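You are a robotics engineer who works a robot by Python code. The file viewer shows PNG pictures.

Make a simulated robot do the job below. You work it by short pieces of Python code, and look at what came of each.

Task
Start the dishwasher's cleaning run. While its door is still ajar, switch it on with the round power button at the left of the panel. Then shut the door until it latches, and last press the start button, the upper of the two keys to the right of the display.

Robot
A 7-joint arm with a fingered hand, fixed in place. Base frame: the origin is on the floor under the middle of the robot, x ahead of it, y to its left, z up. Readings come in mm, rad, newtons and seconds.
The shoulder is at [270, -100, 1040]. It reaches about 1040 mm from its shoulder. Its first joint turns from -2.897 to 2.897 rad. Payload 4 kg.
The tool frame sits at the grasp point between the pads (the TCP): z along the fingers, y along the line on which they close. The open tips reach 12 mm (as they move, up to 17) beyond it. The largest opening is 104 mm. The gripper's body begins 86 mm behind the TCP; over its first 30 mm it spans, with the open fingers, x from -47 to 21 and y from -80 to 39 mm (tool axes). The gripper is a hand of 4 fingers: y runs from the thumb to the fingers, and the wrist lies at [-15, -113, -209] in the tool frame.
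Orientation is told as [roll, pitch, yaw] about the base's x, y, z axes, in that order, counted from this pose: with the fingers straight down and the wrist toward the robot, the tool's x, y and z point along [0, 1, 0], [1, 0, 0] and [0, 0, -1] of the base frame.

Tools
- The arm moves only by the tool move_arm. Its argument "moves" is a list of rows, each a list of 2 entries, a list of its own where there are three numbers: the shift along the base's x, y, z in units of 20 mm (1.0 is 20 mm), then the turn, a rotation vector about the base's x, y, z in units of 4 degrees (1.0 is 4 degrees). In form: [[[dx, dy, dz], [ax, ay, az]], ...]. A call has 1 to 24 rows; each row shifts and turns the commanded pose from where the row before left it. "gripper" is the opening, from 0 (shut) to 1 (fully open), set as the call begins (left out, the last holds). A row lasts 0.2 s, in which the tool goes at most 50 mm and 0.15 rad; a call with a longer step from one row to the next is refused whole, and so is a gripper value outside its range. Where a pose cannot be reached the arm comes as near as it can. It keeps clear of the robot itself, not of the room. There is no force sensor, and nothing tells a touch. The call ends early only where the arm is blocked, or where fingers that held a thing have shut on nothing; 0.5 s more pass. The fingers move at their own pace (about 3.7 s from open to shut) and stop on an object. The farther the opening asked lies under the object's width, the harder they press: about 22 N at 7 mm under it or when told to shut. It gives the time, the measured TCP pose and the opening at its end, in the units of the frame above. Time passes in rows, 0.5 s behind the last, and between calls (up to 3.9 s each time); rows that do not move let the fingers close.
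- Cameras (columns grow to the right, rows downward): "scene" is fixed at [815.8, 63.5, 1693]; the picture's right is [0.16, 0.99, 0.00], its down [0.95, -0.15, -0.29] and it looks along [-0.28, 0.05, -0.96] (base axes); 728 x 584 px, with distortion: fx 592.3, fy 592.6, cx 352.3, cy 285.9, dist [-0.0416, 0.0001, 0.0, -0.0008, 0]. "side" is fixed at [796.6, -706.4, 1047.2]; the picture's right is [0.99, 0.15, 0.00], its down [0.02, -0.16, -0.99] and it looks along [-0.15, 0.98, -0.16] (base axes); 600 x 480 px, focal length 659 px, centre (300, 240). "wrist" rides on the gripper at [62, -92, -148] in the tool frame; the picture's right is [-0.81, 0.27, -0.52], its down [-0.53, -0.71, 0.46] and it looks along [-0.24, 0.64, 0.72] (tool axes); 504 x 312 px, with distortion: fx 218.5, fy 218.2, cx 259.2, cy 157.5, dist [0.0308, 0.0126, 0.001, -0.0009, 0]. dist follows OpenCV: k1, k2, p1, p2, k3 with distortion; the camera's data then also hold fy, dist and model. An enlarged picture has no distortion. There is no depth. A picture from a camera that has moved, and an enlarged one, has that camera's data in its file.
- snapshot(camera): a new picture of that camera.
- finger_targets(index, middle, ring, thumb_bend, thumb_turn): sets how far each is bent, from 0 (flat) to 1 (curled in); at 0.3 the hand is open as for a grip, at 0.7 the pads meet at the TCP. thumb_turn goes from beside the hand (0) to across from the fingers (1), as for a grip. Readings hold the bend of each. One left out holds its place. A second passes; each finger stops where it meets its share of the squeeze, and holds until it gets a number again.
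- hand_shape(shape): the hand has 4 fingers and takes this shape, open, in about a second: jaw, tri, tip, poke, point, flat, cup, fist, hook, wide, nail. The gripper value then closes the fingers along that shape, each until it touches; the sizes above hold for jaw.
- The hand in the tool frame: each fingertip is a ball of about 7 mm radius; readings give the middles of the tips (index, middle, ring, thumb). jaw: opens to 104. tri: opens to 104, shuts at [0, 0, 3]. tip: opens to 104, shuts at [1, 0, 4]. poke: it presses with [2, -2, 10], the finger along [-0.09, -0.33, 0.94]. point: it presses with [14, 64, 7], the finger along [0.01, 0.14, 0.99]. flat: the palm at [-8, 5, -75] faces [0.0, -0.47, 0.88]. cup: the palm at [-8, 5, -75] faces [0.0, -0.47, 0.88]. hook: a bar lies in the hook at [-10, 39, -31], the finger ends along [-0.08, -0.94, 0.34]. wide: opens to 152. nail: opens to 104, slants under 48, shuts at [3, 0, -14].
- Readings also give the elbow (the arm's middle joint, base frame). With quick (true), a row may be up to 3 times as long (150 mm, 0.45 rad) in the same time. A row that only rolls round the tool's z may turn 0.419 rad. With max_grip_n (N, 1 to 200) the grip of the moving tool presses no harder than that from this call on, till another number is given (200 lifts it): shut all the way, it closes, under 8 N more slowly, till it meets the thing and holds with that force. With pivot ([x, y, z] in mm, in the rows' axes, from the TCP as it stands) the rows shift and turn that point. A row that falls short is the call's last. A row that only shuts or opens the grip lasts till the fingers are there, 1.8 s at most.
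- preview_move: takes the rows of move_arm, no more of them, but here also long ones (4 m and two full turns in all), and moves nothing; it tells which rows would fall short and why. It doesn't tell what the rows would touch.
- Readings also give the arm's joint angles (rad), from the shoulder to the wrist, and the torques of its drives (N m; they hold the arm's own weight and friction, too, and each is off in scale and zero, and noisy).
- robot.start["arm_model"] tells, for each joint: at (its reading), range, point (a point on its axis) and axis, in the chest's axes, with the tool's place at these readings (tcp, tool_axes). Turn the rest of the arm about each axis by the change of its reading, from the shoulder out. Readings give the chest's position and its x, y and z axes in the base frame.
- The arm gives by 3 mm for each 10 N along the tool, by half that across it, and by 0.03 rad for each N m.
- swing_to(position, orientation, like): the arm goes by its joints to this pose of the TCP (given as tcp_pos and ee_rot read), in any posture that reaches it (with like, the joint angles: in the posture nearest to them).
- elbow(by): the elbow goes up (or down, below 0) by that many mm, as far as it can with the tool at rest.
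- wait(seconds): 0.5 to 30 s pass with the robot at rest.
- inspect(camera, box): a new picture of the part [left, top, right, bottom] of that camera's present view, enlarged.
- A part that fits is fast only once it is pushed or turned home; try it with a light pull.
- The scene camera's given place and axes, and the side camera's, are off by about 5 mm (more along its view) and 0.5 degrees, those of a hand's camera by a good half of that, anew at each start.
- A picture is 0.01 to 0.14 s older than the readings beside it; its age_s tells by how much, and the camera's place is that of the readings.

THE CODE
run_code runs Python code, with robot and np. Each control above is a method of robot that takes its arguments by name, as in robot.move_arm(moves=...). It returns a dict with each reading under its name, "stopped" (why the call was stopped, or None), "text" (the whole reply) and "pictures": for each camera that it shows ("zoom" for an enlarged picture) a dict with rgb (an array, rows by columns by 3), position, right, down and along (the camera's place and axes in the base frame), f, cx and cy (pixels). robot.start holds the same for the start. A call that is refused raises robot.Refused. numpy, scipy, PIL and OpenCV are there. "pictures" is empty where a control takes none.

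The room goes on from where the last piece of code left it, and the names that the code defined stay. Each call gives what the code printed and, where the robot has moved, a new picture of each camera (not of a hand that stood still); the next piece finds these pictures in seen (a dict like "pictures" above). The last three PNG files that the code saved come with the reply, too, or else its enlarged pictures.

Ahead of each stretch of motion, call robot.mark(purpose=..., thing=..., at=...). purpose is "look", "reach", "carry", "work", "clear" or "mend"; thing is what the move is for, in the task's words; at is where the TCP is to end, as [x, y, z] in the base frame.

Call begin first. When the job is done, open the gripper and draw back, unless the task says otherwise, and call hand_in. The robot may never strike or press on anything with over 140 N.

Request:
begin()

```text
The code runs in /workdir/runs/start0.
t: 0.0
tcp_pos: [709.8, -198.8, 1069.7]
ee_rot: [-0.002, 0.003, 0.0]
grip_width: 103.8
shape: jaw
bend: [0.3, 0.3, 0.3, 0.3, 0.97]
fingertips: [[5.9, 58.3, 2.7], [-10.8, 59.2, 4.0], [-28.1, 59.0, -0.2], [0.7, -58.5, 2.0]]
joint angles: [0.157, -0.061, -0.171, 2.248, 0.52, 0.38, -0.761]
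joint torques: [0.19, -9.91, -0.41, -8.57, 0.21, -0.57, 0.01]
elbow: [283.7, -110.0, 1466.4]
chest position: [272.3, -1.1, 1039.5]
chest axes: [[1.0, 0.0004, -0.0015], [-0.0004, 1.0, 0.001], [0.0015, -0.001, 1.0]]
at 0 s; pictures: scene, wrist, side
```

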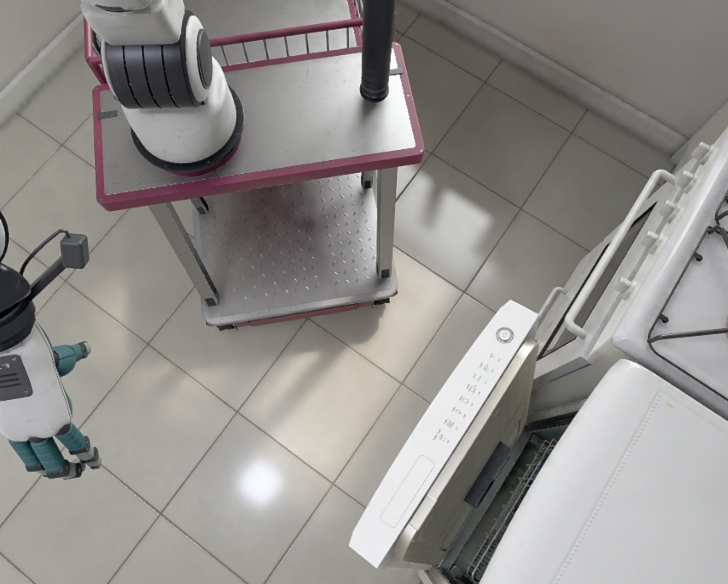

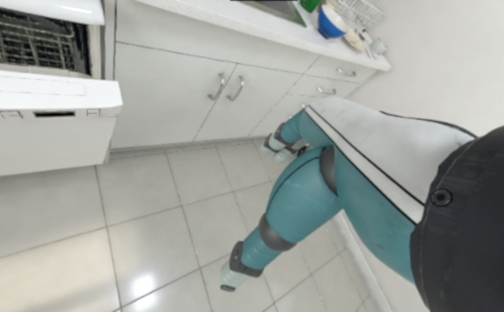

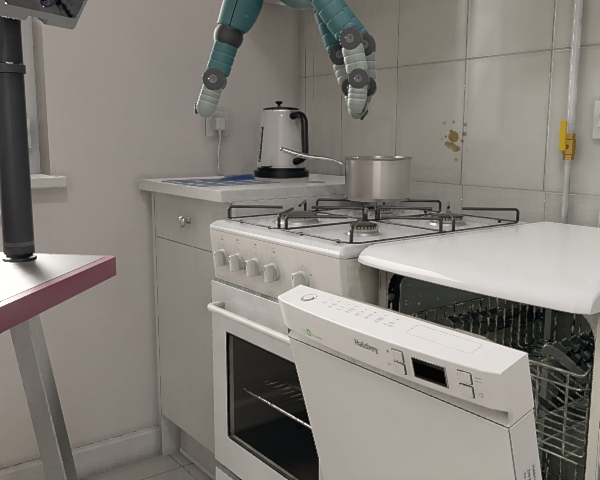

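```python
print(robot.start.keys())
print(robot.start['arm_model'])
from PIL import Image
def save(p,name):
    Image.fromarray(np.asarray(p['rgb']).astype(np.uint8)).save(name)
z1=robot.inspect(camera='side',box=[260,260,560,480])['pictures']['zoom']
z2=robot.inspect(camera='scene',box=[330,280,630,584])['pictures']['zoom']
z3=robot.inspect(camera='side',box=[370,320,510,420])['pictures']['zoom']
for z in (z1,z2,z3): print({k:(v if k!='rgb' else v.shape) for k,v in z.items()})
for c,p in robot.start['pictures'].items(): print(c,{k:(v if k!='rgb' else v.shape) for k,v in p.items()})
```

```text
dict_keys(['stopped', 'text', 't', 'tcp_pos', 'ee_rot', 'grip_width', 'shape', 'bend', 'fingertips', 'joint angles', 'joint torques', 'elbow', 'chest position', 'chest axes', 'pictures', 'arm_model'])
{'at': [0.1576, -0.06039, -0.17139, 2.24851, 0.52011, 0.38083, -0.76044], 'range': [[-2.86234, 2.86234], [-1.46608, 2.05949], [-2.56563, 2.56563], [0.03491, 2.56563], [-2.86234, 2.86234], [-2.00713, 2.00713], [-3.00197, 3.00197]], 'point': [[-1.3, -99.1, -142.8], [-1.6, -99.0, 1.2], [-9.3, -97.7, 128.1], [10.3, -107.5, 426.8], [125.3, -146.3, 389.9], [323.2, -212.3, 242.1], [365.4, -212.4, 186.3]], 'axis': [[0.0015, -0.001, -1.0], [0.157, 0.9876, -0.0007], [-0.0612, 0.0104, 0.9981], [0.3228, 0.9464, 0.0099], [0.7741, -0.258, -0.5781], [0.5507, 0.7247, 0.4141], [0.6027, -0.0021, -0.798]], 'slides': [False, False, False, False, False, False, False], 'tcp': [436.9, -197.8, 33.0], 'tool_axes': [[0.0009, 1.0, -0.0019], [1.0, -0.0009, 0.0011], [0.0011, -0.0019, -1.0]]}
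{'position': array([ 796.6, -706.4, 1047.2]), 'right': array([0.9888, 0.149 , 0.    ]), 'down': array([ 0.0241, -0.1598, -0.9869]), 'along': array([-0.147 ,  0.9758, -0.1616]), 'f': 1318.8, 'cx': 80.0, 'cy': 0.0, 'age_s': 0.046, 'rgb': (480, 600, 3)}
{'position': array([ 815.8,   63.5, 1693. ]), 'right': array([0.1606, 0.987 , 0.    ]), 'down': array([ 0.9455, -0.1539, -0.2868]), 'along': array([-0.2831,  0.0461, -0.958 ]), 'f': 1109.0, 'cx': 119.1, 'cy': 11.0, 'age_s': 0.049, 'rgb': (581, 728, 3)}
{'position': array([ 796.6, -706.4, 1047.2]), 'right': array([0.9888, 0.149 , 0.    ]), 'down': array([ 0.0241, -0.1598, -0.9869]), 'along': array([-0.147 ,  0.9758, -0.1616]), 'f': 2826.0, 'cx': -300.0, 'cy': -317.1, 'age_s': 0.046, 'rgb': (480, 600, 3)}
scene {'position': array([ 815.8,   63.5, 1693. ]), 'right': array([0.1606, 0.987 , 0.    ]), 'down': array([ 0.9455, -0.1539, -0.2868]), 'along': array([-0.2831,  0.0461, -0.958 ]), 'f': 592.3, 'cx': 352.3, 'cy': 285.9, 'fy': 592.6, 'dist': array([-0.0416,  0.0001,  0.    , -0.0008,  0.    ]), 'model': 'radial', 'age_s': 0.049, 'rgb': (584, 728, 3)}
wrist {'position': array([ 617.6, -138.2, 1217.9]), 'right': array([ 0.2755, -0.811 ,  0.516 ]), 'down': array([-0.7151, -0.5316, -0.4538]), 'along': array([ 0.6425, -0.244 , -0.7265]), 'f': 218.5, 'cx': 259.2, 'cy': 157.5, 'fy': 218.2, 'dist': array([ 0.0308,  0.0126,  0.001 , -0.0009,  0.    ]), 'model': 'radial', 'age_s': 0.038, 'rgb': (312, 504, 3)}
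side {'position': array([ 796.6, -706.4, 1047.2]), 'right': array([0.9888, 0.149 , 0.    ]), 'down': array([ 0.0241, -0.1598, -0.9869]), 'along': array([-0.147 ,  0.9758, -0.1616]), 'f': 659.4, 'cx': 300.0, 'cy': 240.0, 'age_s': 0.046, 'rgb': (480, 600, 3)}
at 0 s; pictures: 002_zoom.png, 003_zoom.png, 004_zoom.png
```

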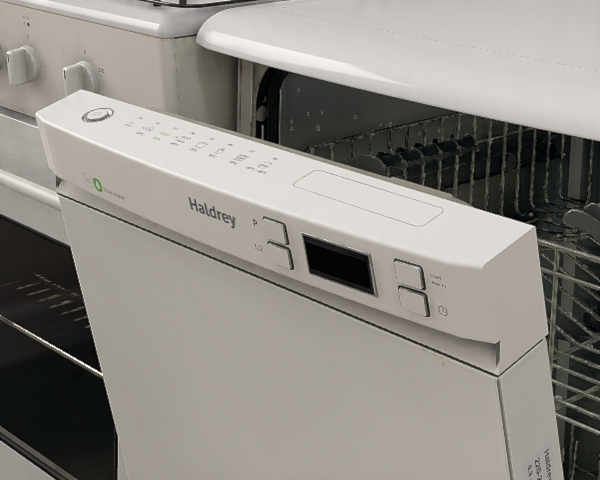

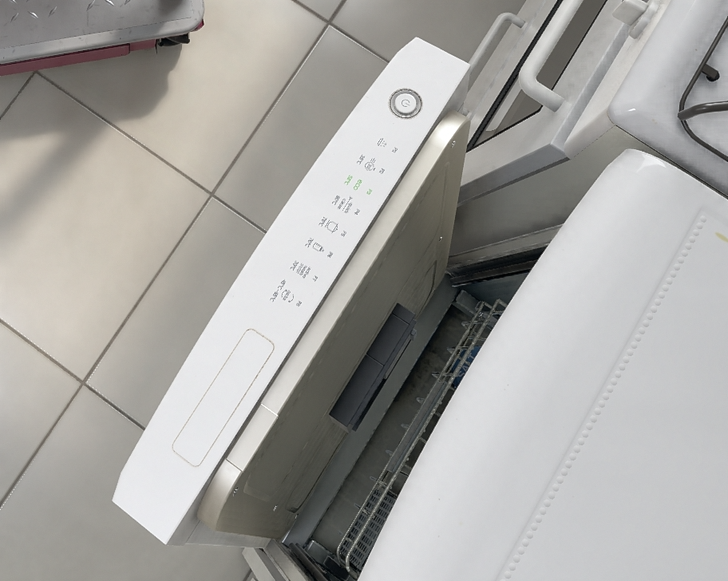

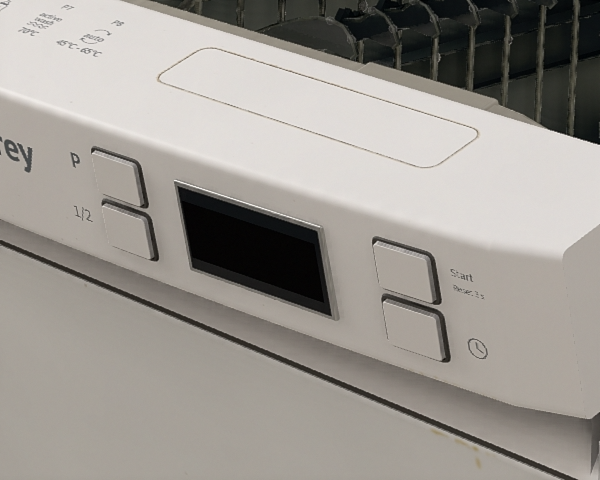

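```python
a1=robot.inspect(camera='side',box=[270,270,370,350])['pictures']['zoom']
a2=robot.inspect(camera='scene',box=[450,290,570,386])['pictures']['zoom']
a3=robot.inspect(camera='scene',box=[335,474,472,584])['pictures']['zoom']
```

```text
at 0 s; pictures: 005_zoom.png, 006_zoom.png, 007_zoom.png
```

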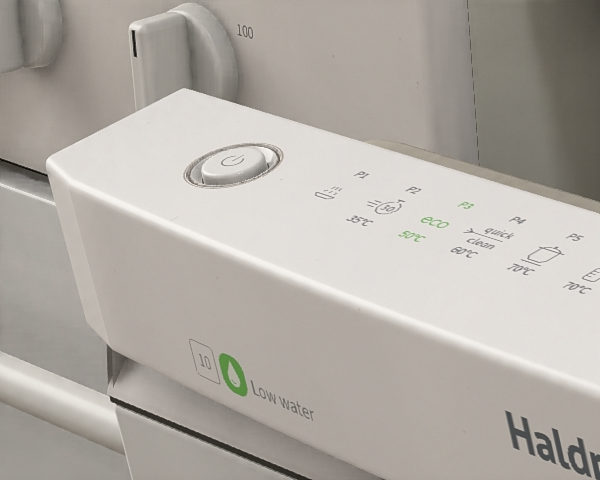

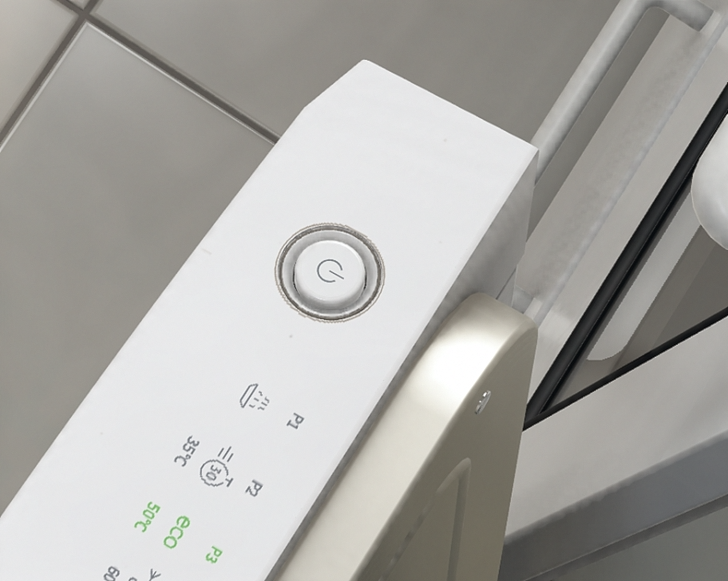

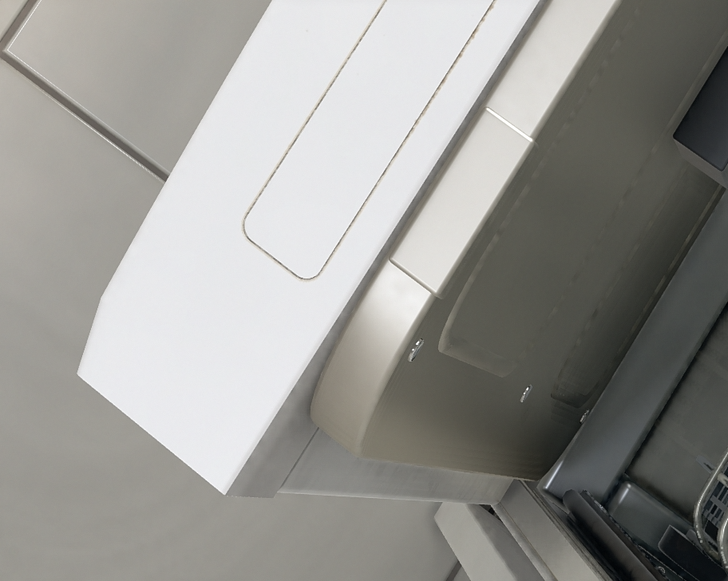

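```python
b1=robot.inspect(camera='side',box=[450,325,575,425])['pictures']['zoom']
b2=robot.inspect(camera='wrist',box=[0,40,160,180])['pictures']['zoom']
b3=robot.inspect(camera='side',box=[340,190,600,400])['pictures']['zoom']
```

```text
at 0 s; pictures: 008_zoom.png, 009_zoom.png, 010_zoom.png
```

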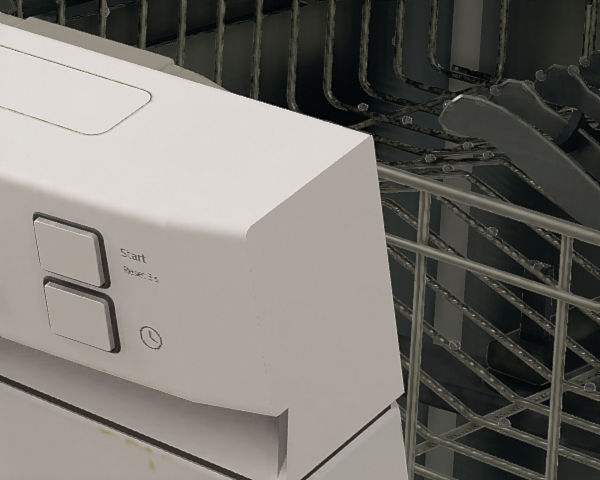

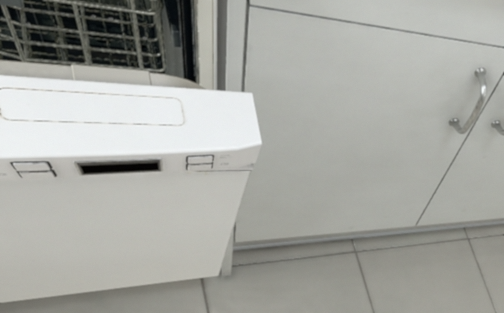

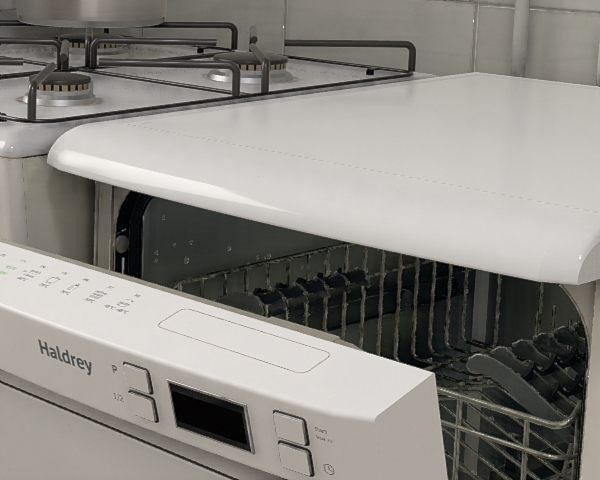

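```python
import cv2
np.set_printoptions(precision=3,suppress=True)
def ray(p,u,v):
    if 'dist' in p:
        K=np.array([[p['f'],0,p['cx']],[0,p.get('fy',p['f']),p['cy']],[0,0,1]])
        x,y=cv2.undistortPoints(np.array([[[u,v]]],float),K,np.array(p['dist']))[0,0]
    else:
        x=(u-p['cx'])/p['f']; y=(v-p['cy'])/p['f']
    d=x*np.array(p['right'])+y*np.array(p['down'])+np.array(p['along'])
    return np.array(p['position'],float),d/np.linalg.norm(d)
def tri(*obs):
    A=np.zeros((3,3));b=np.zeros(3);R=[]
    for p,u,v in obs:
        o,d=ray(p,u,v);M=np.eye(3)-np.outer(d,d);A+=M;b+=M@o;R.append((o,M))
    X=np.linalg.solve(A,b)
    return X,[np.round(M@(X-o),1) for o,M in R]
def proj(p,X):
    d=np.array(X,float)-np.array(p['position'])
    x=d@np.array(p['right']);y=d@np.array(p['down']);z=d@np.array(p['along'])
    x/=z;y/=z
    if 'dist' in p:
        k1,k2,p1,p2,k3=p['dist'];r=x*x+y*y;s=1+k1*r+k2*r*r+k3*r**3
        x,y=x*s+2*p1*x*y+p2*(r+2*x*x),y*s+p1*(r+2*y*y)+2*p2*x*y
    return np.array([p['cx']+p['f']*x,p['cy']+p.get('fy',p['f'])*y])
F={
'btn':[(a1,233,160),(a2,330,271)],
'LB':[(a1,184,88.5),(a2,538,150)],
'LF':[(a1,47,159),(a2,365,60)],
'P1':[(a1,362,174),(a2,296,421)],
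'P3':[(a1,466,204),(a2,214,555)],
'50':[(a1,412,236),(a2,148,516)],
'RB':[(b1,371,135),(a3,225,494)],
'RF':[(b1,247,232),(a3,78,374)],
'RBw':[(b1,371,135),(a3,225,494),(b2,252,93)],
'RFw':[(b1,247,232),(a3,78,374),(b2,261,143)],
'topL':[(b3,48,161),(z2,628,150)],
}
P={}
for k,o in F.items():
    P[k],r=tri(*o);print(k,P[k],r)
u=P['RB']-P['LB'];print(np.linalg.norm(u),u/np.linalg.norm(u))
u2=P['RF']-P['LF'];print(np.linalg.norm(u2),u2/np.linalg.norm(u2))
for a,b in(('LB','LF'),('RB','RF')):
    w=P[a]-P[b];print(np.linalg.norm(w),w/np.linalg.norm(w))
```

```text
btn [659.652 330.807 781.58 ] [array([ 4.7,  0.5, -0.6]), array([-4.7, -0.5,  0.6])]
LB [637.445 390.812 786.735] [array([ 4.9,  0.6, -0.7]), array([-4.9, -0.6,  0.7])]
LF [603.508 355.932 773.311] [array([ 4.6,  0.6, -0.8]), array([-4.6, -0.6,  0.8])]
P1 [696.924 312.333 783.886] [array([ 4.8,  0.4, -0.5]), array([-4.8, -0.4,  0.5])]
P3 [727.003 283.659 784.455] [array([ 5. ,  0.3, -0.4]), array([-5. , -0.3,  0.4])]
50 [714.169 270.438 778.979] [array([ 4.8,  0.3, -0.4]), array([-4.8, -0.3,  0.4])]
RB [957.222  75.607 788.993] [array([ 5.6, -0.8,  0.9]), array([-5.6,  0.8, -0.9])]
RF [923.096  40.587 774.889] [array([ 5.6, -0.6,  0.7]), array([-5.6,  0.6, -0.7])]
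RBw [957.206  76.374 789.124] [array([ 5.5, -0.7,  1.2]), array([-5.6,  1.6, -0.9]), array([ 0.1, -0.9, -0.3])]
RFw [923.034  41.842 774.94 ] [array([ 5.3, -0.4,  1.1]), array([-5.6,  1.9, -0.7]), array([ 0.3, -1.5, -0.4])]
topL [730.463 487.84  813.681] [array([ 4.9,  0.2, -0.3]), array([-4.9, -0.2,  0.3])]
449.01788102717614 [ 0.712 -0.702  0.005]
448.978650871292 [ 0.712 -0.702  0.004]
50.483511727727894 [0.672 0.691 0.266]
50.89143746794902 [0.671 0.688 0.277]
at 0 s; pictures: none, as the robot has not moved
```

```python
from scipy.spatial.transform import Rotation as Rot
from PIL import ImageDraw
R0=np.array([[0,1,0],[1,0,0],[0,0,-1]],float).T
def Rtool(r): return Rot.from_euler('xyz',r['ee_rot']).as_matrix()@R0
def tips(r): return np.array(r['tcp_pos'])+np.array(r['fingertips'])@Rtool(r).T
st=robot.start
T0=tips(st);print(T0)
c1=robot.inspect(camera='side',box=[180,0,400,150])['pictures']['zoom']
c2=robot.inspect(camera='scene',box=[0,325,140,495])['pictures']['zoom']
c3=robot.inspect(camera='wrist',box=[180,110,360,310])['pictures']['zoom']
def over(p,pts,name,rad=7):
    im=Image.fromarray(np.asarray(p['rgb']).astype(np.uint8));d=ImageDraw.Draw(im)
    for X in pts:
        u,v=proj(p,X);z=(np.array(X)-p['position'])@p['along'];r=rad*p['f']/z
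        d.ellipse([u-r,v-r,u+r,v+r],outline=(255,0,0));d.point([u,v],fill=(255,0,0))
    im.save(name)
over(c1,T0,'c1.png');over(c2,T0,'c2.png');over(c3,T0,'c3.png')
```

```text
[[ 768.092 -192.905 1066.813]
 [ 768.988 -209.608 1065.544]
 [ 768.801 -226.9   1069.779]
 [ 651.294 -198.104 1067.874]]
at 0 s; pictures: c1.png, c2.png, c3.png
```

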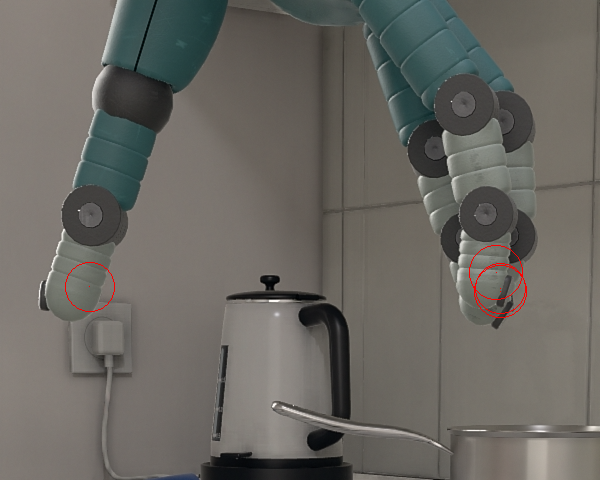

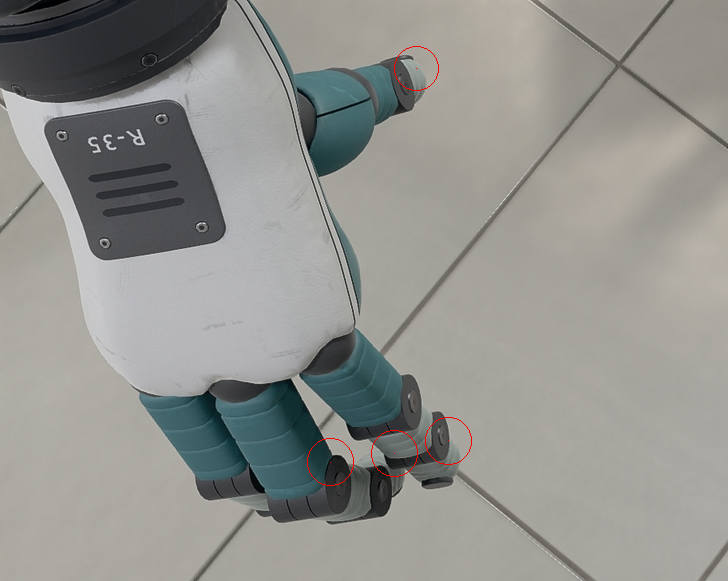

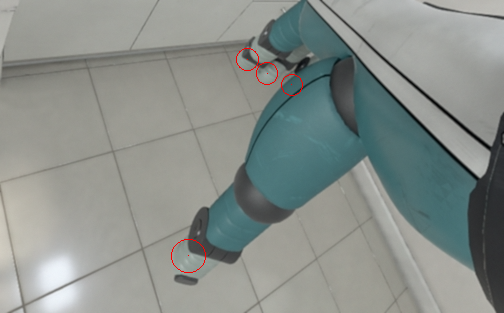

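```python
from scipy.optimize import least_squares
am=robot.start['arm_model']
CP=np.array(st['chest position']);CA=np.array(st['chest axes']).T
def fk(q):
    R=np.eye(3);t=np.zeros(3);pts=[];axs=[]
    for i in range(7):
        a=np.array(am['axis'][i]);p=np.array(am['point'][i])
        pts.append(CP+CA@(R@p+t));axs.append(CA@R@a)
        Ri=Rot.from_rotvec(a*(q[i]-am['at'][i])).as_matrix()
        t=t+R@(p-Ri@p);R=R@Ri
    return CP+CA@(R@np.array(am['tcp'])+t),CA@R@np.array(am['tool_axes']).T,np.array(pts),np.array(axs)
print(fk(st['joint angles']))
# bundle adjustment
for p in (a1,b1,b3,z1,z3,c1): p['cam']='side'
for p in (a2,a3,z2,c2): p['cam']='scene'
for p in (b2,c3): p['cam']='wrist'
CAMS=['side','scene','wrist']
def corr(p,c):
    B=np.array([p['right'],p['down'],p['along']]).T
    B2=B@Rot.from_rotvec(c[3:]).as_matrix()
    q=dict(p);q['position']=np.array(p['position'])+B@c[:3];q['right'],q['down'],q['along']=B2.T
    return q
FE={k:list(v) for k,v in F.items() if k not in('RB','RF')}
KN=[(c1,72,296,T0[3],4),(c1,483,300,T0[1],6),(c2,438,462,T0[0],5),(c2,403,82,T0[3],6),(c3,193,262,T0[3],4)]
def BA():
    keys=list(FE);X0=np.concatenate([np.zeros(18)]+[tri(*FE[k])[0] for k in keys])
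    def res(x):
        C={c:x[6*i:6*i+6] for i,c in enumerate(CAMS)};r=[]
        for c in CAMS:
            s=0.55 if c=='wrist' else 1
            r+=list(C[c][:3]/(np.array([3.5,3.5,6])*s))+list(C[c][3:]/(0.006*s))
        for j,k in enumerate(keys):
            for p,u,v in FE[k]:
                r+=list((proj(corr(p,C[p['cam']]),x[18+3*j:21+3*j])-[u,v])/(2.0 if k!='topL' else 4))
        for p,u,v,X,s in KN: r+=list((proj(corr(p,C[p['cam']]),X)-[u,v])/s)
        return np.array(r)
    s=least_squares(res,X0,x_scale='jac');x=s.x
    cov=np.linalg.inv(s.jac.T@s.jac);sd=np.sqrt(np.diag(cov))
    C={c:x[6*i:6*i+6] for i,c in enumerate(CAMS)}
    Q={k:x[18+3*j:21+3*j] for j,k in enumerate(keys)}
    print('cost',s.cost,len(s.fun));print(C)
    for j,k in enumerate(keys): print(k,Q[k],sd[18+3*j:21+3*j])
    return C,Q
C,Q=BA()
def cc(p): return corr(p,C[p['cam']])
def hit(p,u,v,X0,N):
    o,d=ray(cc(p),u,v);return o+d*((X0-o)@N)/(d@N)
U=Q['RBw']-Q['LB']+Q['RFw']-Q['LF'];print(U/np.linalg.norm(U));U[2]=0;U/=np.linalg.norm(U)
Z=np.array([0,0,1.]);N=np.cross(Z,U);D=np.array([U,N,Z])
for k in Q: print(k,D@Q[k])
for nm,(p,u,v) in {'door bottom R':(b2,218,275),'panel rear bottom':(b1,405,393),'panel front bottom':(b1,277,414),'sheet top front':(z1,498,377),'sheet front low':(z1,511,479),'rear low':(z1,564,479),'worktop R':(b3,577,283),'rear bottom scene':(a3,513,481)}.items():
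    print(nm,D@hit(p,u,v,Q['RBw'],U))
```

```text
(array([ 709.715, -198.552, 1072.194]), array([[-0.001,  1.   ,  0.001],
       [ 1.   ,  0.001, -0.002],
       [-0.002,  0.001, -1.   ]]), array([[ 270.825, -100.058,  896.603],
       [ 270.741, -100.102, 1040.603],
       [ 263.154,  -98.924, 1167.512],
       [ 283.037, -108.96 , 1466.186],
       [ 398.075, -147.574, 1429.21 ],
       [ 596.005, -213.195, 1281.279],
       [ 638.214, -213.238, 1225.486]]), array([[ 0.   ,  0.   , -1.   ],
       [ 0.156,  0.988,  0.   ],
       [-0.06 ,  0.009,  0.998],
       [ 0.321,  0.947,  0.01 ],
       [ 0.774, -0.257, -0.579],
       [ 0.55 ,  0.725,  0.414],
       [ 0.603, -0.001, -0.798]]))
cost 2.5611693860798894 68
{'side': array([ 2.927, -1.376, -0.163,  0.002,  0.003,  0.001]), 'scene': array([ 0.302, -1.709,  3.201,  0.004,  0.003,  0.002]), 'wrist': array([-1.074, -0.909,  1.602,  0.   ,  0.   ,  0.   ])}
btn [660.71  333.023 785.479] [2.021 4.199 3.815]
LB [638.812 392.686 790.931] [2.205 4.753 4.05 ]
LF [604.786 358.248 777.475] [2.199 4.525 4.003]
P1 [697.829 314.504 787.583] [1.948 3.987 3.715]
P3 [727.744 285.885 787.927] [1.884 3.718 3.594]
50 [714.884 272.83  782.44 ] [1.851 3.643 3.577]
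RBw [956.93   77.487 790.676] [2.193 2.267 3.114]
RFw [922.762  42.963 776.549] [1.985 2.127 3.068]
topL [731.896 488.521 817.875] [3.286 6.797 5.621]
[ 0.71  -0.704 -0.001]
btn [234.82  701.643 785.479]
LB [177.266 728.601 790.931]
LF [177.344 680.189 777.475]
P1 [274.22  714.62  787.583]
P3 [315.613 715.352 787.927]
50 [315.67  697.027 782.44 ]
RBw [625.093 728.682 790.676]
RFw [625.131 680.109 776.549]
topL [175.913 862.194 817.875]
door bottom R [625.093 881.622  77.236]
panel rear bottom [625.093 749.893 717.665]
panel front bottom [625.093 695.94  726.267]
sheet top front [625.093 700.269 703.528]
sheet front low [625.093 719.007 632.267]
rear low [625.093 776.315 613.06 ]
worktop R [625.093 863.333 816.265]
rear bottom scene [ 625.093  972.016 -159.873]
at 0 s; pictures: none, as the robot has not moved
```

```python
robot.mark(purpose='reach',thing='power button',at=[655,327,820])
r=robot.hand_shape(shape='poke');print(r['text'])
d1=robot.inspect(camera='side',box=[200,0,380,144])['pictures']['zoom'];d1['cam']='side'
d2=robot.inspect(camera='scene',box=[0,325,140,495])['pictures']['zoom'];d2['cam']='scene'
d3=robot.inspect(camera='wrist',box=[200,110,360,230])['pictures']['zoom'];d3['cam']='wrist'
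T1=tips(r);r1=r
over(cc(d1),T1,'c1.png');over(cc(d2),T1,'c2.png');over(cc(d3),T1,'c3.png')
```

```text
t: 1.6
tcp_pos: [709.9, -198.9, 1070.1]
ee_rot: [0.0, 0.003, -0.001]
grip_width: 0.0
shape: poke
bend: [0.65, 0.92, 0.93, 1.0, 0.92]
fingertips: [[1.8, 7.0, 5.2], [-9.1, -3.6, -45.0], [-25.4, -5.7, -52.0], [11.8, 0.2, -37.8]]
joint angles: [0.157, -0.061, -0.171, 2.246, 0.518, 0.384, -0.757]
joint torques: [0.35, -9.97, -0.15, -8.55, 0.2, -0.48, 0.06]
elbow: [283.7, -110.0, 1466.4]
chest position: [272.2, -1.2, 1039.5]
chest axes: [[1.0, 0.0, -0.0015], [0.0, 1.0, 0.001], [0.0015, -0.001, 1.0]]
at 2 s; pictures: scene, wrist, side, c1.png, c2.png, c3.png
```

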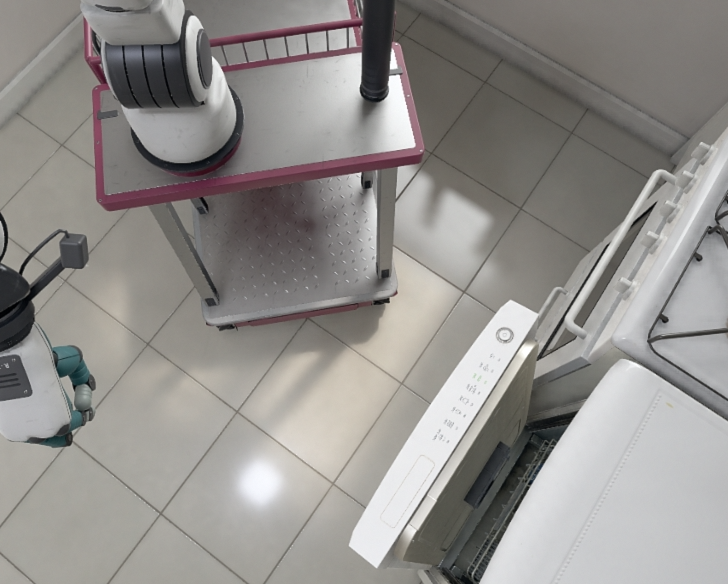

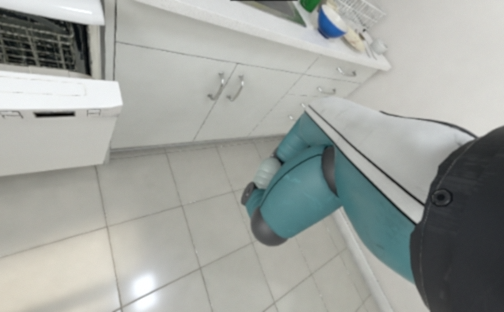

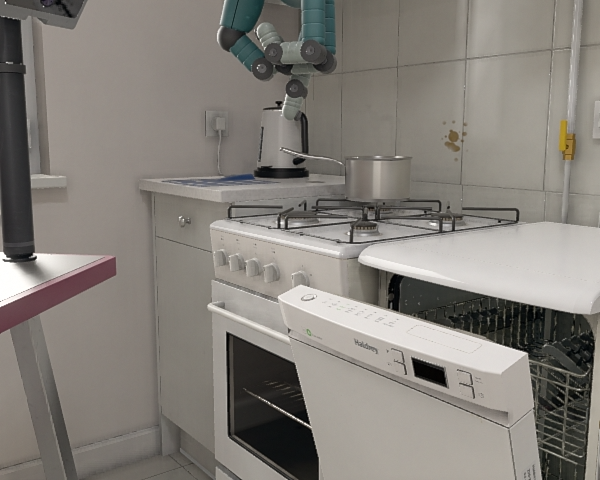

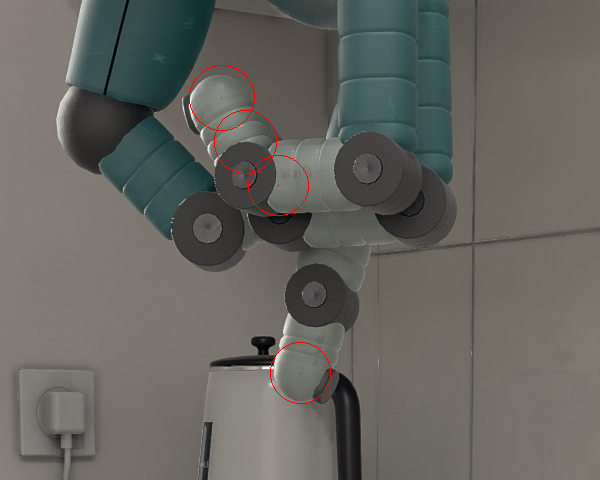

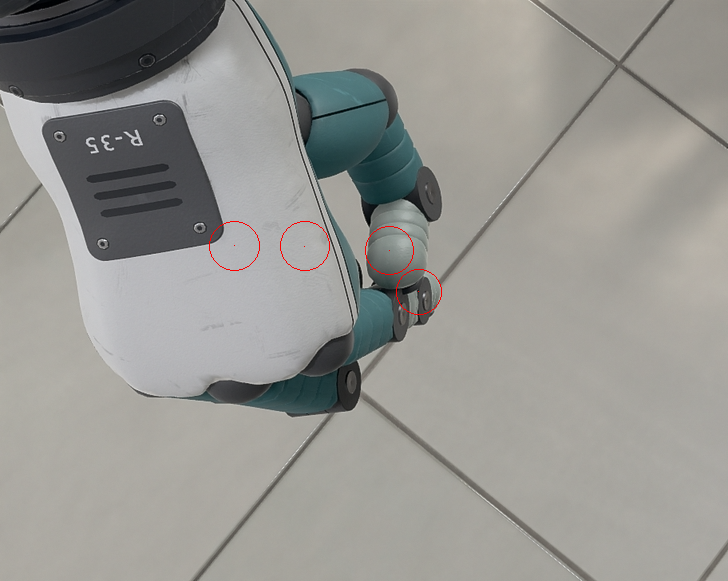

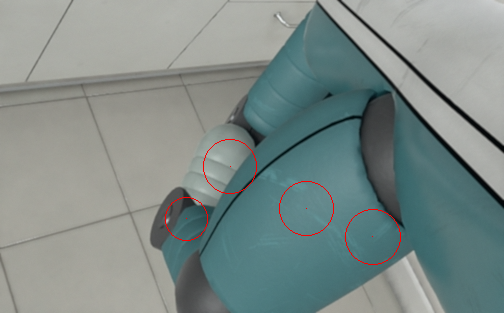

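```python
s=robot.snapshot(camera='side');print(s['text'],s.keys())
KN+= [(d1,303,372,T1[0],3),(d1,222,103,T1[2],4),(d2,392,260,T1[3],3)]
C,Q=BA()
U=Q['RBw']-Q['LB']+Q['RFw']-Q['LF'];U[2]=0;U/=np.linalg.norm(U);N=np.cross(Z,U);D=np.array([U,N,Z])
th=np.radians(16)
M=np.cos(th)*Z-np.sin(th)*N
key,rr=tri((cc(b1),67,249),(cc(b2),200,160));print('key',key,D@key,rr)
pk,rr=tri((cc(z3),116,176),(cc(b2),31,166));print('Pkey',pk,D@pk,rr)
def Rp(tilt,side=11,spin=0):
    # tilt: angle of press direction from straight down toward N
    t=np.radians(tilt);z=-np.cos(t)*Z+np.sin(t)*N;y=U;x=np.cross(y,z)
    return np.array([x,y,z]).T@Rot.from_euler('z',spin,degrees=True).as_matrix()@Rot.from_euler('x',-side,degrees=True).as_matrix()
print('press dir in tool',Rp(16).T@(-M))
lo,hi=np.array(am['range']).T
def ik(p,R,q0):
    def res(q):
        a,b,_,_=fk(q);return np.r_[(a-p),300*Rot.from_matrix(b@R.T).as_rotvec(),2*(q-q0)]
    return least_squares(res,np.clip(q0,lo+1e-3,hi-1e-3),bounds=(lo,hi)).x
for spin in (0,-20):
  for tilt in (55,65):
    W=[(Q['btn']+47*M,Rp(16,spin=spin)),(Q['btn']+10*M,Rp(16,spin=spin)),(D.T@[330,630,830],Rp(40,spin=spin)),(D.T@[380,640,760],Rp(tilt,spin=spin)),(D.T@[380,865,790],Rp(tilt,spin=spin)),(D.T@[575,850,795],Rp(tilt+10,spin=spin))]
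    q=np.array(r1['joint angles']);p0=np.array(r1['tcp_pos']);Ra=Rtool(r1);rows=[]
    print(spin,tilt)
    for p,R in W:
        rv=Rot.from_matrix(R@Ra.T).as_rotvec()
        for s_ in np.linspace(0.2,1,5): q=ik(p0+(p-p0)*s_,Rot.from_rotvec(rv*s_).as_matrix()@Ra,q)
        pts=fk(q)[2];print(q,'elbow',pts[3].round(),'wrist',pts[5].round())
        rows.append([list((p-p0)/20),list(np.degrees(rv)/4)]);p0=p;Ra=R
    print(robot.preview_move(moves=rows)['text'])
```

```text
taken dict_keys(['stopped', 'text', 'taken', 'pictures'])
cost 5.587598594637675 74
{'side': array([ 2.656, -1.436, -1.039,  0.002,  0.003,  0.003]), 'scene': array([ 0.426, -3.782,  1.462,  0.003,  0.003,  0.003]), 'wrist': array([-1.182, -0.791,  1.688,  0.   , -0.   ,  0.   ])}
btn [659.81  334.456 784.865] [1.958 4.05  3.609]
LB [637.891 394.333 790.314] [2.145 4.592 3.853]
LF [603.753 359.808 776.883] [2.136 4.375 3.805]
P1 [697.016 315.842 786.947] [1.882 3.84  3.502]
P3 [726.993 287.099 787.28 ] [1.813 3.576 3.374]
50 [714.091 274.013 781.802] [1.781 3.505 3.356]
RBw [956.626  77.717 789.997] [2.02  2.166 2.84 ]
RFw [922.347  43.122 775.905] [1.828 2.029 2.796]
topL [731.287 490.464 817.155] [3.245 6.644 5.475]
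key [883.793  73.157 758.119] [575.347 674.846 758.119] [array([-0., -0., -0.]), array([0., 0., 0.])]
Pkey [804.113 145.342 757.158] [467.947 669.886 757.158] [array([0.3, 0.1, 0.2]), array([-0.3, -0.1, -0.2])]
press dir in tool [-0.    -0.191  0.982]
0 55
[ 1.156 -1.466  1.754  1.881  0.779  0.76   1.42 ] elbow [ 136.  302. 1078.] wrist [ 498.  386. 1003.]
[ 1.198 -1.466  1.846  1.837  0.721  0.705  1.52 ] elbow [ 152.  308. 1074.] wrist [505. 393. 967.]
[ 1.251 -1.19   2.072  2.313  0.91  -0.103  1.499] elbow [ 178.  291. 1180.] wrist [480. 229. 961.]
[ 1.513 -1.31   2.363  2.283  0.87  -0.578  1.844] elbow [ 275.  318. 1123.] wrist [501. 180. 853.]
[ 1.714 -1.34   2.259  1.631  1.683 -0.305  0.79 ] elbow [ 361.  310. 1113.] wrist [660. 339. 883.]
[ 2.143 -1.292  2.426  1.631  0.776 -0.584  1.542] elbow [ 518.  236. 1128.] wrist [778. 182. 859.]
would fall short: row 3, 4, 5, 6 (row 3: the arm would meet the robot's body; short by 119.0 mm and 0.384 rad; another posture of the arm reaches the last pose)
fingertips at the last pose, as now bent (base frame): [[1015.0, 195.0, 796.0], [967.0, 176.0, 806.0], [954.0, 170.0, 794.0], [981.0, 181.0, 821.0]]
0 65
[ 1.156 -1.466  1.754  1.881  0.779  0.76   1.42 ] elbow [ 136.  302. 1078.] wrist [ 498.  386. 1003.]
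[ 1.198 -1.466  1.846  1.837  0.721  0.705  1.52 ] elbow [ 152.  308. 1074.] wrist [505. 393. 967.]
[ 1.251 -1.19   2.072  2.313  0.91  -0.103  1.499] elbow [ 178.  291. 1180.] wrist [480. 229. 961.]
[ 1.498 -1.393  2.392  2.276  0.948 -0.698  1.997] elbow [ 267.  323. 1087.] wrist [492. 170. 824.]
[ 1.654 -1.453  2.181  1.65   1.487 -0.327  1.233] elbow [ 338.  320. 1068.] wrist [650. 330. 854.]
[ 2.065 -1.428  2.302  1.622  0.794 -0.643  1.836] elbow [ 498.  259. 1075.] wrist [772. 176. 828.]
would fall short: row 3, 4, 5, 6 (row 3: the arm would meet the robot's body; short by 119.0 mm and 0.384 rad; another posture of the arm reaches the last pose)
fingertips at the last pose, as now bent (base frame): [[1015.0, 195.0, 797.0], [966.0, 175.0, 798.0], [955.0, 171.0, 785.0], [978.0, 179.0, 816.0]]
-20 55
[-0.659  0.851  0.608  2.041  1.437 -1.334 -0.137] elbow [ 526.  126. 1295.] wrist [473. 341. 989.]
[-0.679  0.934  0.575  1.995  1.39  -1.335 -0.104] elbow [ 538.  143. 1266.] wrist [480. 348. 953.]
[-0.561  0.88   0.465  2.403  0.965 -1.55   0.56 ] elbow [ 557.  101. 1283.] wrist [462. 191. 928.]
[-0.541  1.177  0.293  2.296  0.699 -1.806  0.886] elbow [ 613.  119. 1168.] wrist [491. 149. 812.]
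[-0.58   1.166  0.328  1.691  0.749 -1.368  0.466] elbow [ 602.  132. 1173.] wrist [649. 309. 841.]
[-0.331  1.209  0.19   1.63   0.404 -1.301  0.737] elbow [ 656.   41. 1154.] wrist [773. 156. 813.]
every row is in reach
fingertips at the last pose, as now bent (base frame): [[1015.0, 197.0, 798.0], [968.0, 172.0, 802.0], [960.0, 162.0, 790.0], [978.0, 183.0, 819.0]]
-20 65
[-0.659  0.851  0.608  2.041  1.437 -1.334 -0.137] elbow [ 526.  126. 1295.] wrist [473. 341. 989.]
[-0.679  0.934  0.575  1.995  1.39  -1.335 -0.104] elbow [ 538.  143. 1266.] wrist [480. 348. 953.]
[-0.561  0.88   0.465  2.403  0.965 -1.55   0.56 ] elbow [ 557.  101. 1283.] wrist [462. 191. 928.]
[-0.555  1.264  0.267  2.252  0.674 -1.958  1.039] elbow [ 619.  128. 1132.] wrist [486. 145. 778.]
[-0.601  1.227  0.295  1.667  0.678 -1.491  0.642] elbow [ 604.  143. 1147.] wrist [645. 304. 808.]
[-0.364  1.279  0.146  1.578  0.382 -1.429  0.907] elbow [ 659.   54. 1125.] wrist [773. 156. 779.]
every row is in reach
fingertips at the last pose, as now bent (base frame): [[1014.0, 196.0, 799.0], [968.0, 172.0, 794.0], [961.0, 163.0, 780.0], [975.0, 180.0, 813.0]]
at 2 s; pictures: scene, wrist, side
```

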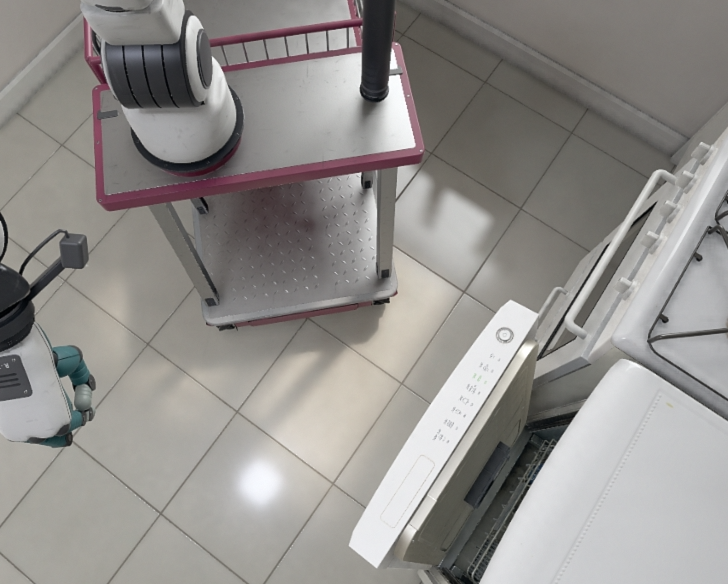

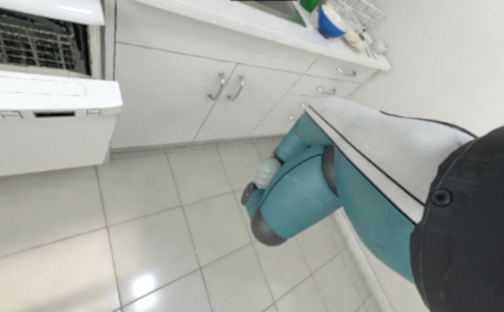

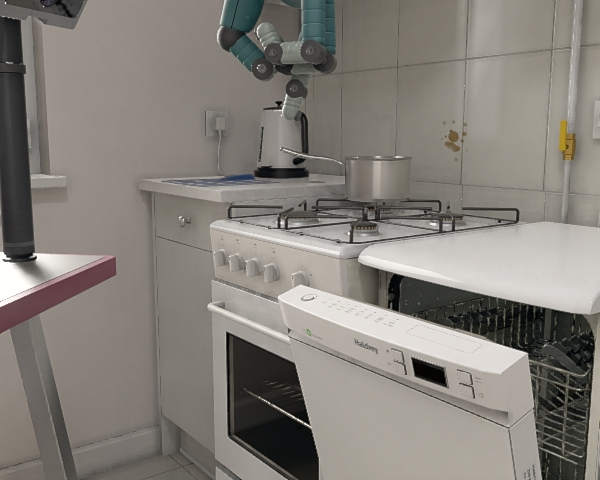

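```python
from scipy.special import comb
def bez(Ps,s):
    n=len(Ps)-1;return sum(comb(n,i)*s**i*(1-s)**(n-i)*np.array(Ps[i],float) for i in range(n+1))
def curve(Ps,Ra,Rb,n,ease=True):
    ss=np.linspace(0,1,400);pts=np.array([bez(Ps,s) for s in ss]);L=np.r_[0,np.cumsum(np.linalg.norm(np.diff(pts,axis=0),axis=1))]
    rv=Rot.from_matrix(Rb@Ra.T).as_rotvec();out=[]
    for i in range(1,n+1):
        t=i/n;e=(0.25*t+0.75*(3*t*t-2*t**3)) if ease else t
        out.append((bez(Ps,np.interp(e*L[-1],L,ss)),Rot.from_rotvec(rv*e).as_matrix()@Ra))
    return out
def rows_of(W,p0,Ra):
    rows=[]
    for p,R in W:
        rows.append([[float(x) for x in (p-p0)/20],[float(x) for x in np.degrees(Rot.from_matrix(R@Ra.T).as_rotvec())/4]]);p0=p;Ra=R
    return rows
def sim(W,q):
    for p,R in W: q=ik(p,R,q)
    pts=fk(q)[2];print(q,'elbow',pts[3].round(),'wrist',pts[5].round());return q
TIP=np.array([1.8,7.0,5.2])
p0=np.array(r1['tcp_pos']);Ra=Rtool(r1)
for spin in (-20,-35):
    Rb=Rp(16,spin=spin);ph=Q['btn']+(7+30)*M-Rb@TIP
    W=curve([p0,p0+[90,100,-90],ph+110*M+[40,-30,0],ph],Ra,Rb,18)
    print(spin,np.array([w[0] for w in W])[::3].round())
    q=sim(W,np.array(r1['joint angles']))
    W2=[(D.T@[330,630,830],Rp(40,spin=spin/2)),(D.T@[380,640,760],Rp(60,spin=0)),(D.T@[380,865,790],Rp(60,spin=0)),(D.T@[575,850,795],Rp(70,spin=0))]
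    for w in W2:q=sim([w],q)
    print(robot.preview_move(moves=rows_of(W+W2,p0,Ra))['text'])
```

```text
-20 [[ 716. -191. 1063.]
 [ 738. -126. 1026.]
 [ 735.  -13.  984.]
 [ 710.  115.  941.]
 [ 677.  232.  896.]
 [ 651.  309.  848.]]
[-1.681  0.894 -0.667  2.039  1.998 -0.5   -0.271] elbow [ 257.  251. 1282.] wrist [467. 344. 981.]
[-1.446  0.844 -0.494  2.36   1.171 -0.786  0.928] elbow [ 332.  235. 1296.] wrist [469. 211. 944.]
[-1.258  1.117 -0.379  2.282  0.996 -1.028  1.557] elbow [ 407.  273. 1193.] wrist [496. 175. 839.]
[-1.112  1.14  -0.373  1.644  1.284 -0.773  0.901] elbow [ 461.  253. 1184.] wrist [655. 334. 869.]
[-0.78   1.192 -0.384  1.63   0.758 -0.85   1.341] elbow [ 571.  176. 1163.] wrist [774. 178. 844.]
would fall short: row 15 (row 15: the arm would meet the robot's body; short by 21.0 mm and 0.017 rad; another posture of the arm reaches the last pose)
fingertips at the last pose, as now bent (base frame): [[1014.0, 195.0, 796.0], [966.0, 176.0, 802.0], [954.0, 170.0, 789.0], [979.0, 180.0, 819.0]]
-35 [[ 716. -191. 1063.]
 [ 738. -126. 1026.]
 [ 735.  -14.  984.]
 [ 710.  114.  941.]
 [ 677.  230.  896.]
 [ 651.  307.  847.]]
[-0.71   0.819  0.51   2.155  1.211 -1.256 -0.129] elbow [ 511.  132. 1305.] wrist [459. 304. 972.]
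[-0.571  0.867  0.463  2.392  1.005 -1.517  0.577] elbow [ 553.  102. 1288.] wrist [463. 197. 932.]
[-0.467  1.134  0.422  2.282  0.833 -1.666  1.072] elbow [ 620.   94. 1187.] wrist [496. 175. 839.]
[-0.515  1.168  0.468  1.644  0.922 -1.322  0.587] elbow [ 613.  115. 1174.] wrist [655. 334. 869.]
[-0.248  1.186  0.357  1.629  0.554 -1.194  0.831] elbow [ 662.   13. 1165.] wrist [774. 178. 844.]
every row is in reach
fingertips at the last pose, as now bent (base frame): [[1014.0, 195.0, 796.0], [966.0, 176.0, 802.0], [954.0, 170.0, 790.0], [979.0, 180.0, 819.0]]
at 2 s; pictures: scene, wrist, side
```

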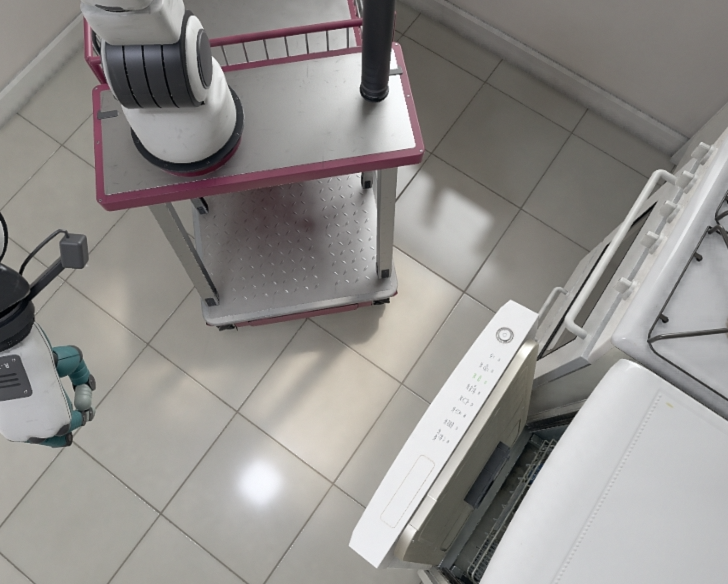

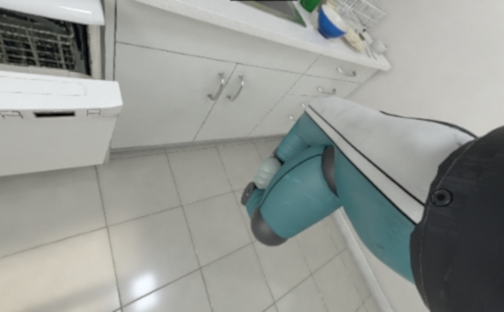

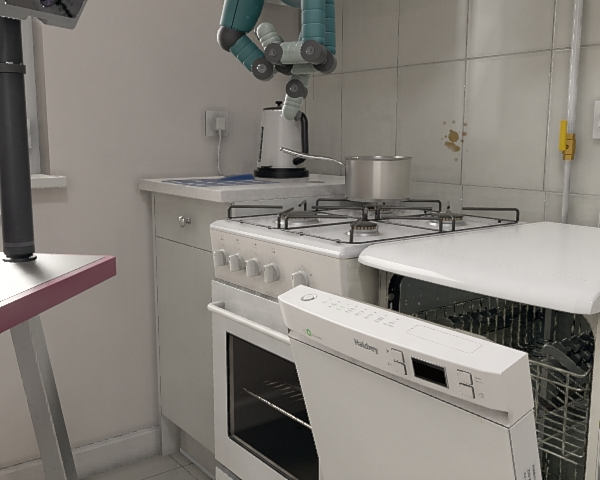

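```python
for ctrl in ([90,100,-90],[140,80,-100]):
  for spin in (-35,-50,-65,-80):
    Rb=Rp(16,spin=spin);ph=Q['btn']+(7+30)*M-Rb@TIP
    W=curve([p0,p0+ctrl,ph+110*M+[40,-30,0],ph],Ra,Rb,18)
    q=np.array(r1['joint angles']);qs=[q]
    for p,R in W: q=ik(p,R,q);qs.append(q)
    dq=np.abs(np.diff(qs,axis=0))
    print(ctrl,spin,q,'travel',dq.sum(0),'max',dq.max().round(2),fk(q)[2][3].round())
    W2=[(D.T@[330,630,830],Rp(40,spin=spin/2)),(D.T@[380,640,760],Rp(60,spin=0)),(D.T@[380,865,790],Rp(60,spin=0)),(D.T@[575,850,795],Rp(70,spin=0))]
    print('   ',robot.preview_move(moves=rows_of(W+W2,p0,Ra))['text'].split('\n')[0])
```

```text
[90, 100, -90] -35 [-0.71   0.819  0.51   2.155  1.211 -1.256 -0.129] travel [1.062 0.88  0.719 0.509 0.943 1.64  0.802] max 0.21 [ 511.  132. 1305.]
    every row is in reach
[90, 100, -90] -50 [-2.032  1.353 -1.209  2.254  2.862  0.372 -1.214] travel [2.2   1.414 1.491 0.457 2.344 0.762 3.132] max 1.01 [ 119.  290. 1118.]
    every row is in reach
[90, 100, -90] -65 [-2.022  1.491 -1.281  2.328  2.862  0.718 -1.298] travel [2.179 1.552 1.417 0.42  2.344 0.851 3.352] max 0.77 [ 121.  298. 1063.]
    every row is in reach
[90, 100, -90] -80 [-1.981  1.698 -1.385  2.367  2.862  1.086 -1.303] travel [2.138 1.759 1.489 0.393 2.344 1.122 3.521] max 0.56 [139. 300. 980.]
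    every row is in reach
[140, 80, -100] -35 [-0.634  0.855  0.606  2.155  1.187 -1.325 -0.157] travel [1.212 0.916 0.839 0.438 0.893 1.709 0.896] max 0.25 [ 532.  120. 1294.]
    every row is in reach
[140, 80, -100] -50 [-2.032  1.353 -1.209  2.254  2.862  0.372 -1.214] travel [2.288 1.414 1.614 0.398 2.344 0.777 3.072] max 0.85 [ 119.  290. 1118.]
    every row is in reach
[140, 80, -100] -65 [-2.022  1.491 -1.281  2.328  2.862  0.718 -1.298] travel [2.195 1.552 1.507 0.367 2.344 0.832 3.325] max 0.67 [ 121.  298. 1063.]
    every row is in reach
[140, 80, -100] -80 [-1.981  1.698 -1.385  2.367  2.862  1.086 -1.303] travel [2.153 1.759 1.57  0.343 2.344 1.101 3.529] max 0.52 [139. 300. 980.]
    every row is in reach
at 2 s; pictures: scene, wrist, side
```

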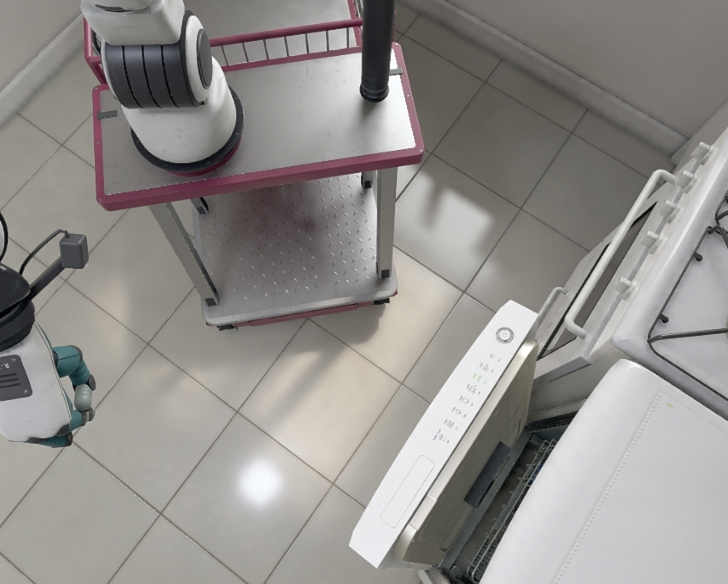

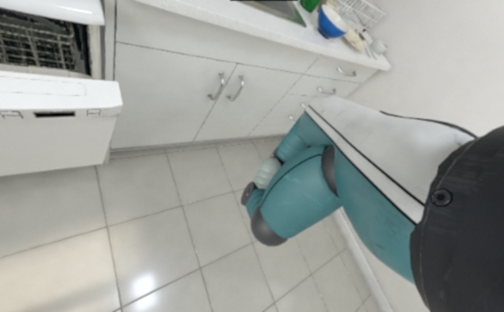

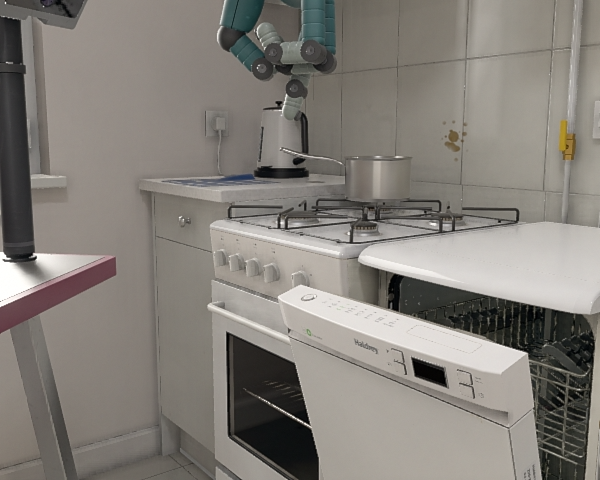

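```python
spin=-35
Rb=Rp(16,spin=spin);ph=Q['btn']+(7+30)*M-Rb@TIP
W=curve([p0,p0+[140,80,-100],ph+110*M+[40,-30,0],ph],Ra,Rb,20)
cmd=[p0.copy(),Ra.copy()]
def go(W):
    rows=rows_of(W,cmd[0],cmd[1])
    r=robot.move_arm(moves=rows)
    cmd[0],cmd[1]=W[-1][0].copy(),W[-1][1].copy()
    print(r['text']);print('stopped',r['stopped'],'err (u,n,z)',D@(np.array(r['tcp_pos'])-cmd[0]),'rot',Rot.from_matrix(Rtool(r)@cmd[1].T).as_rotvec())
    return r
robot.mark(purpose='reach',thing='power button',at=[float(x) for x in ph])
r2=go(W)
```

```text
t: 7.1
tcp_pos: [642.8, 327.2, 823.4]
ee_rot: [0.243, -0.346, -0.234]
grip_width: 0.0
shape: poke
bend: [0.71, 0.93, 0.95, 1.0, 1.0]
fingertips: [[2.6, 0.1, 2.5], [-9.3, -3.8, -47.2], [-25.2, -6.5, -54.8], [5.6, -2.8, -40.4]]
joint angles: [-0.527, 0.916, 0.75, 2.159, 1.15, -1.44, -0.206]
joint torques: [-0.36, -23.44, 5.5, -3.39, -0.4, -0.95, 0.04]
elbow: [562.0, 101.5, 1277.8]
joints allow a turn about the tool's z of: [4.712, -5.411]
chest position: [272.8, 0.5, 1038.7]
chest axes: [[1.0, 0.0001, -0.0017], [-0.0001, 1.0, -0.0003], [0.0017, 0.0003, 1.0]]
stopped None err (u,n,z) [-1.543 -0.146  0.995] rot [ 0.    -0.001  0.002]
at 7 s; pictures: scene, wrist, side
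```

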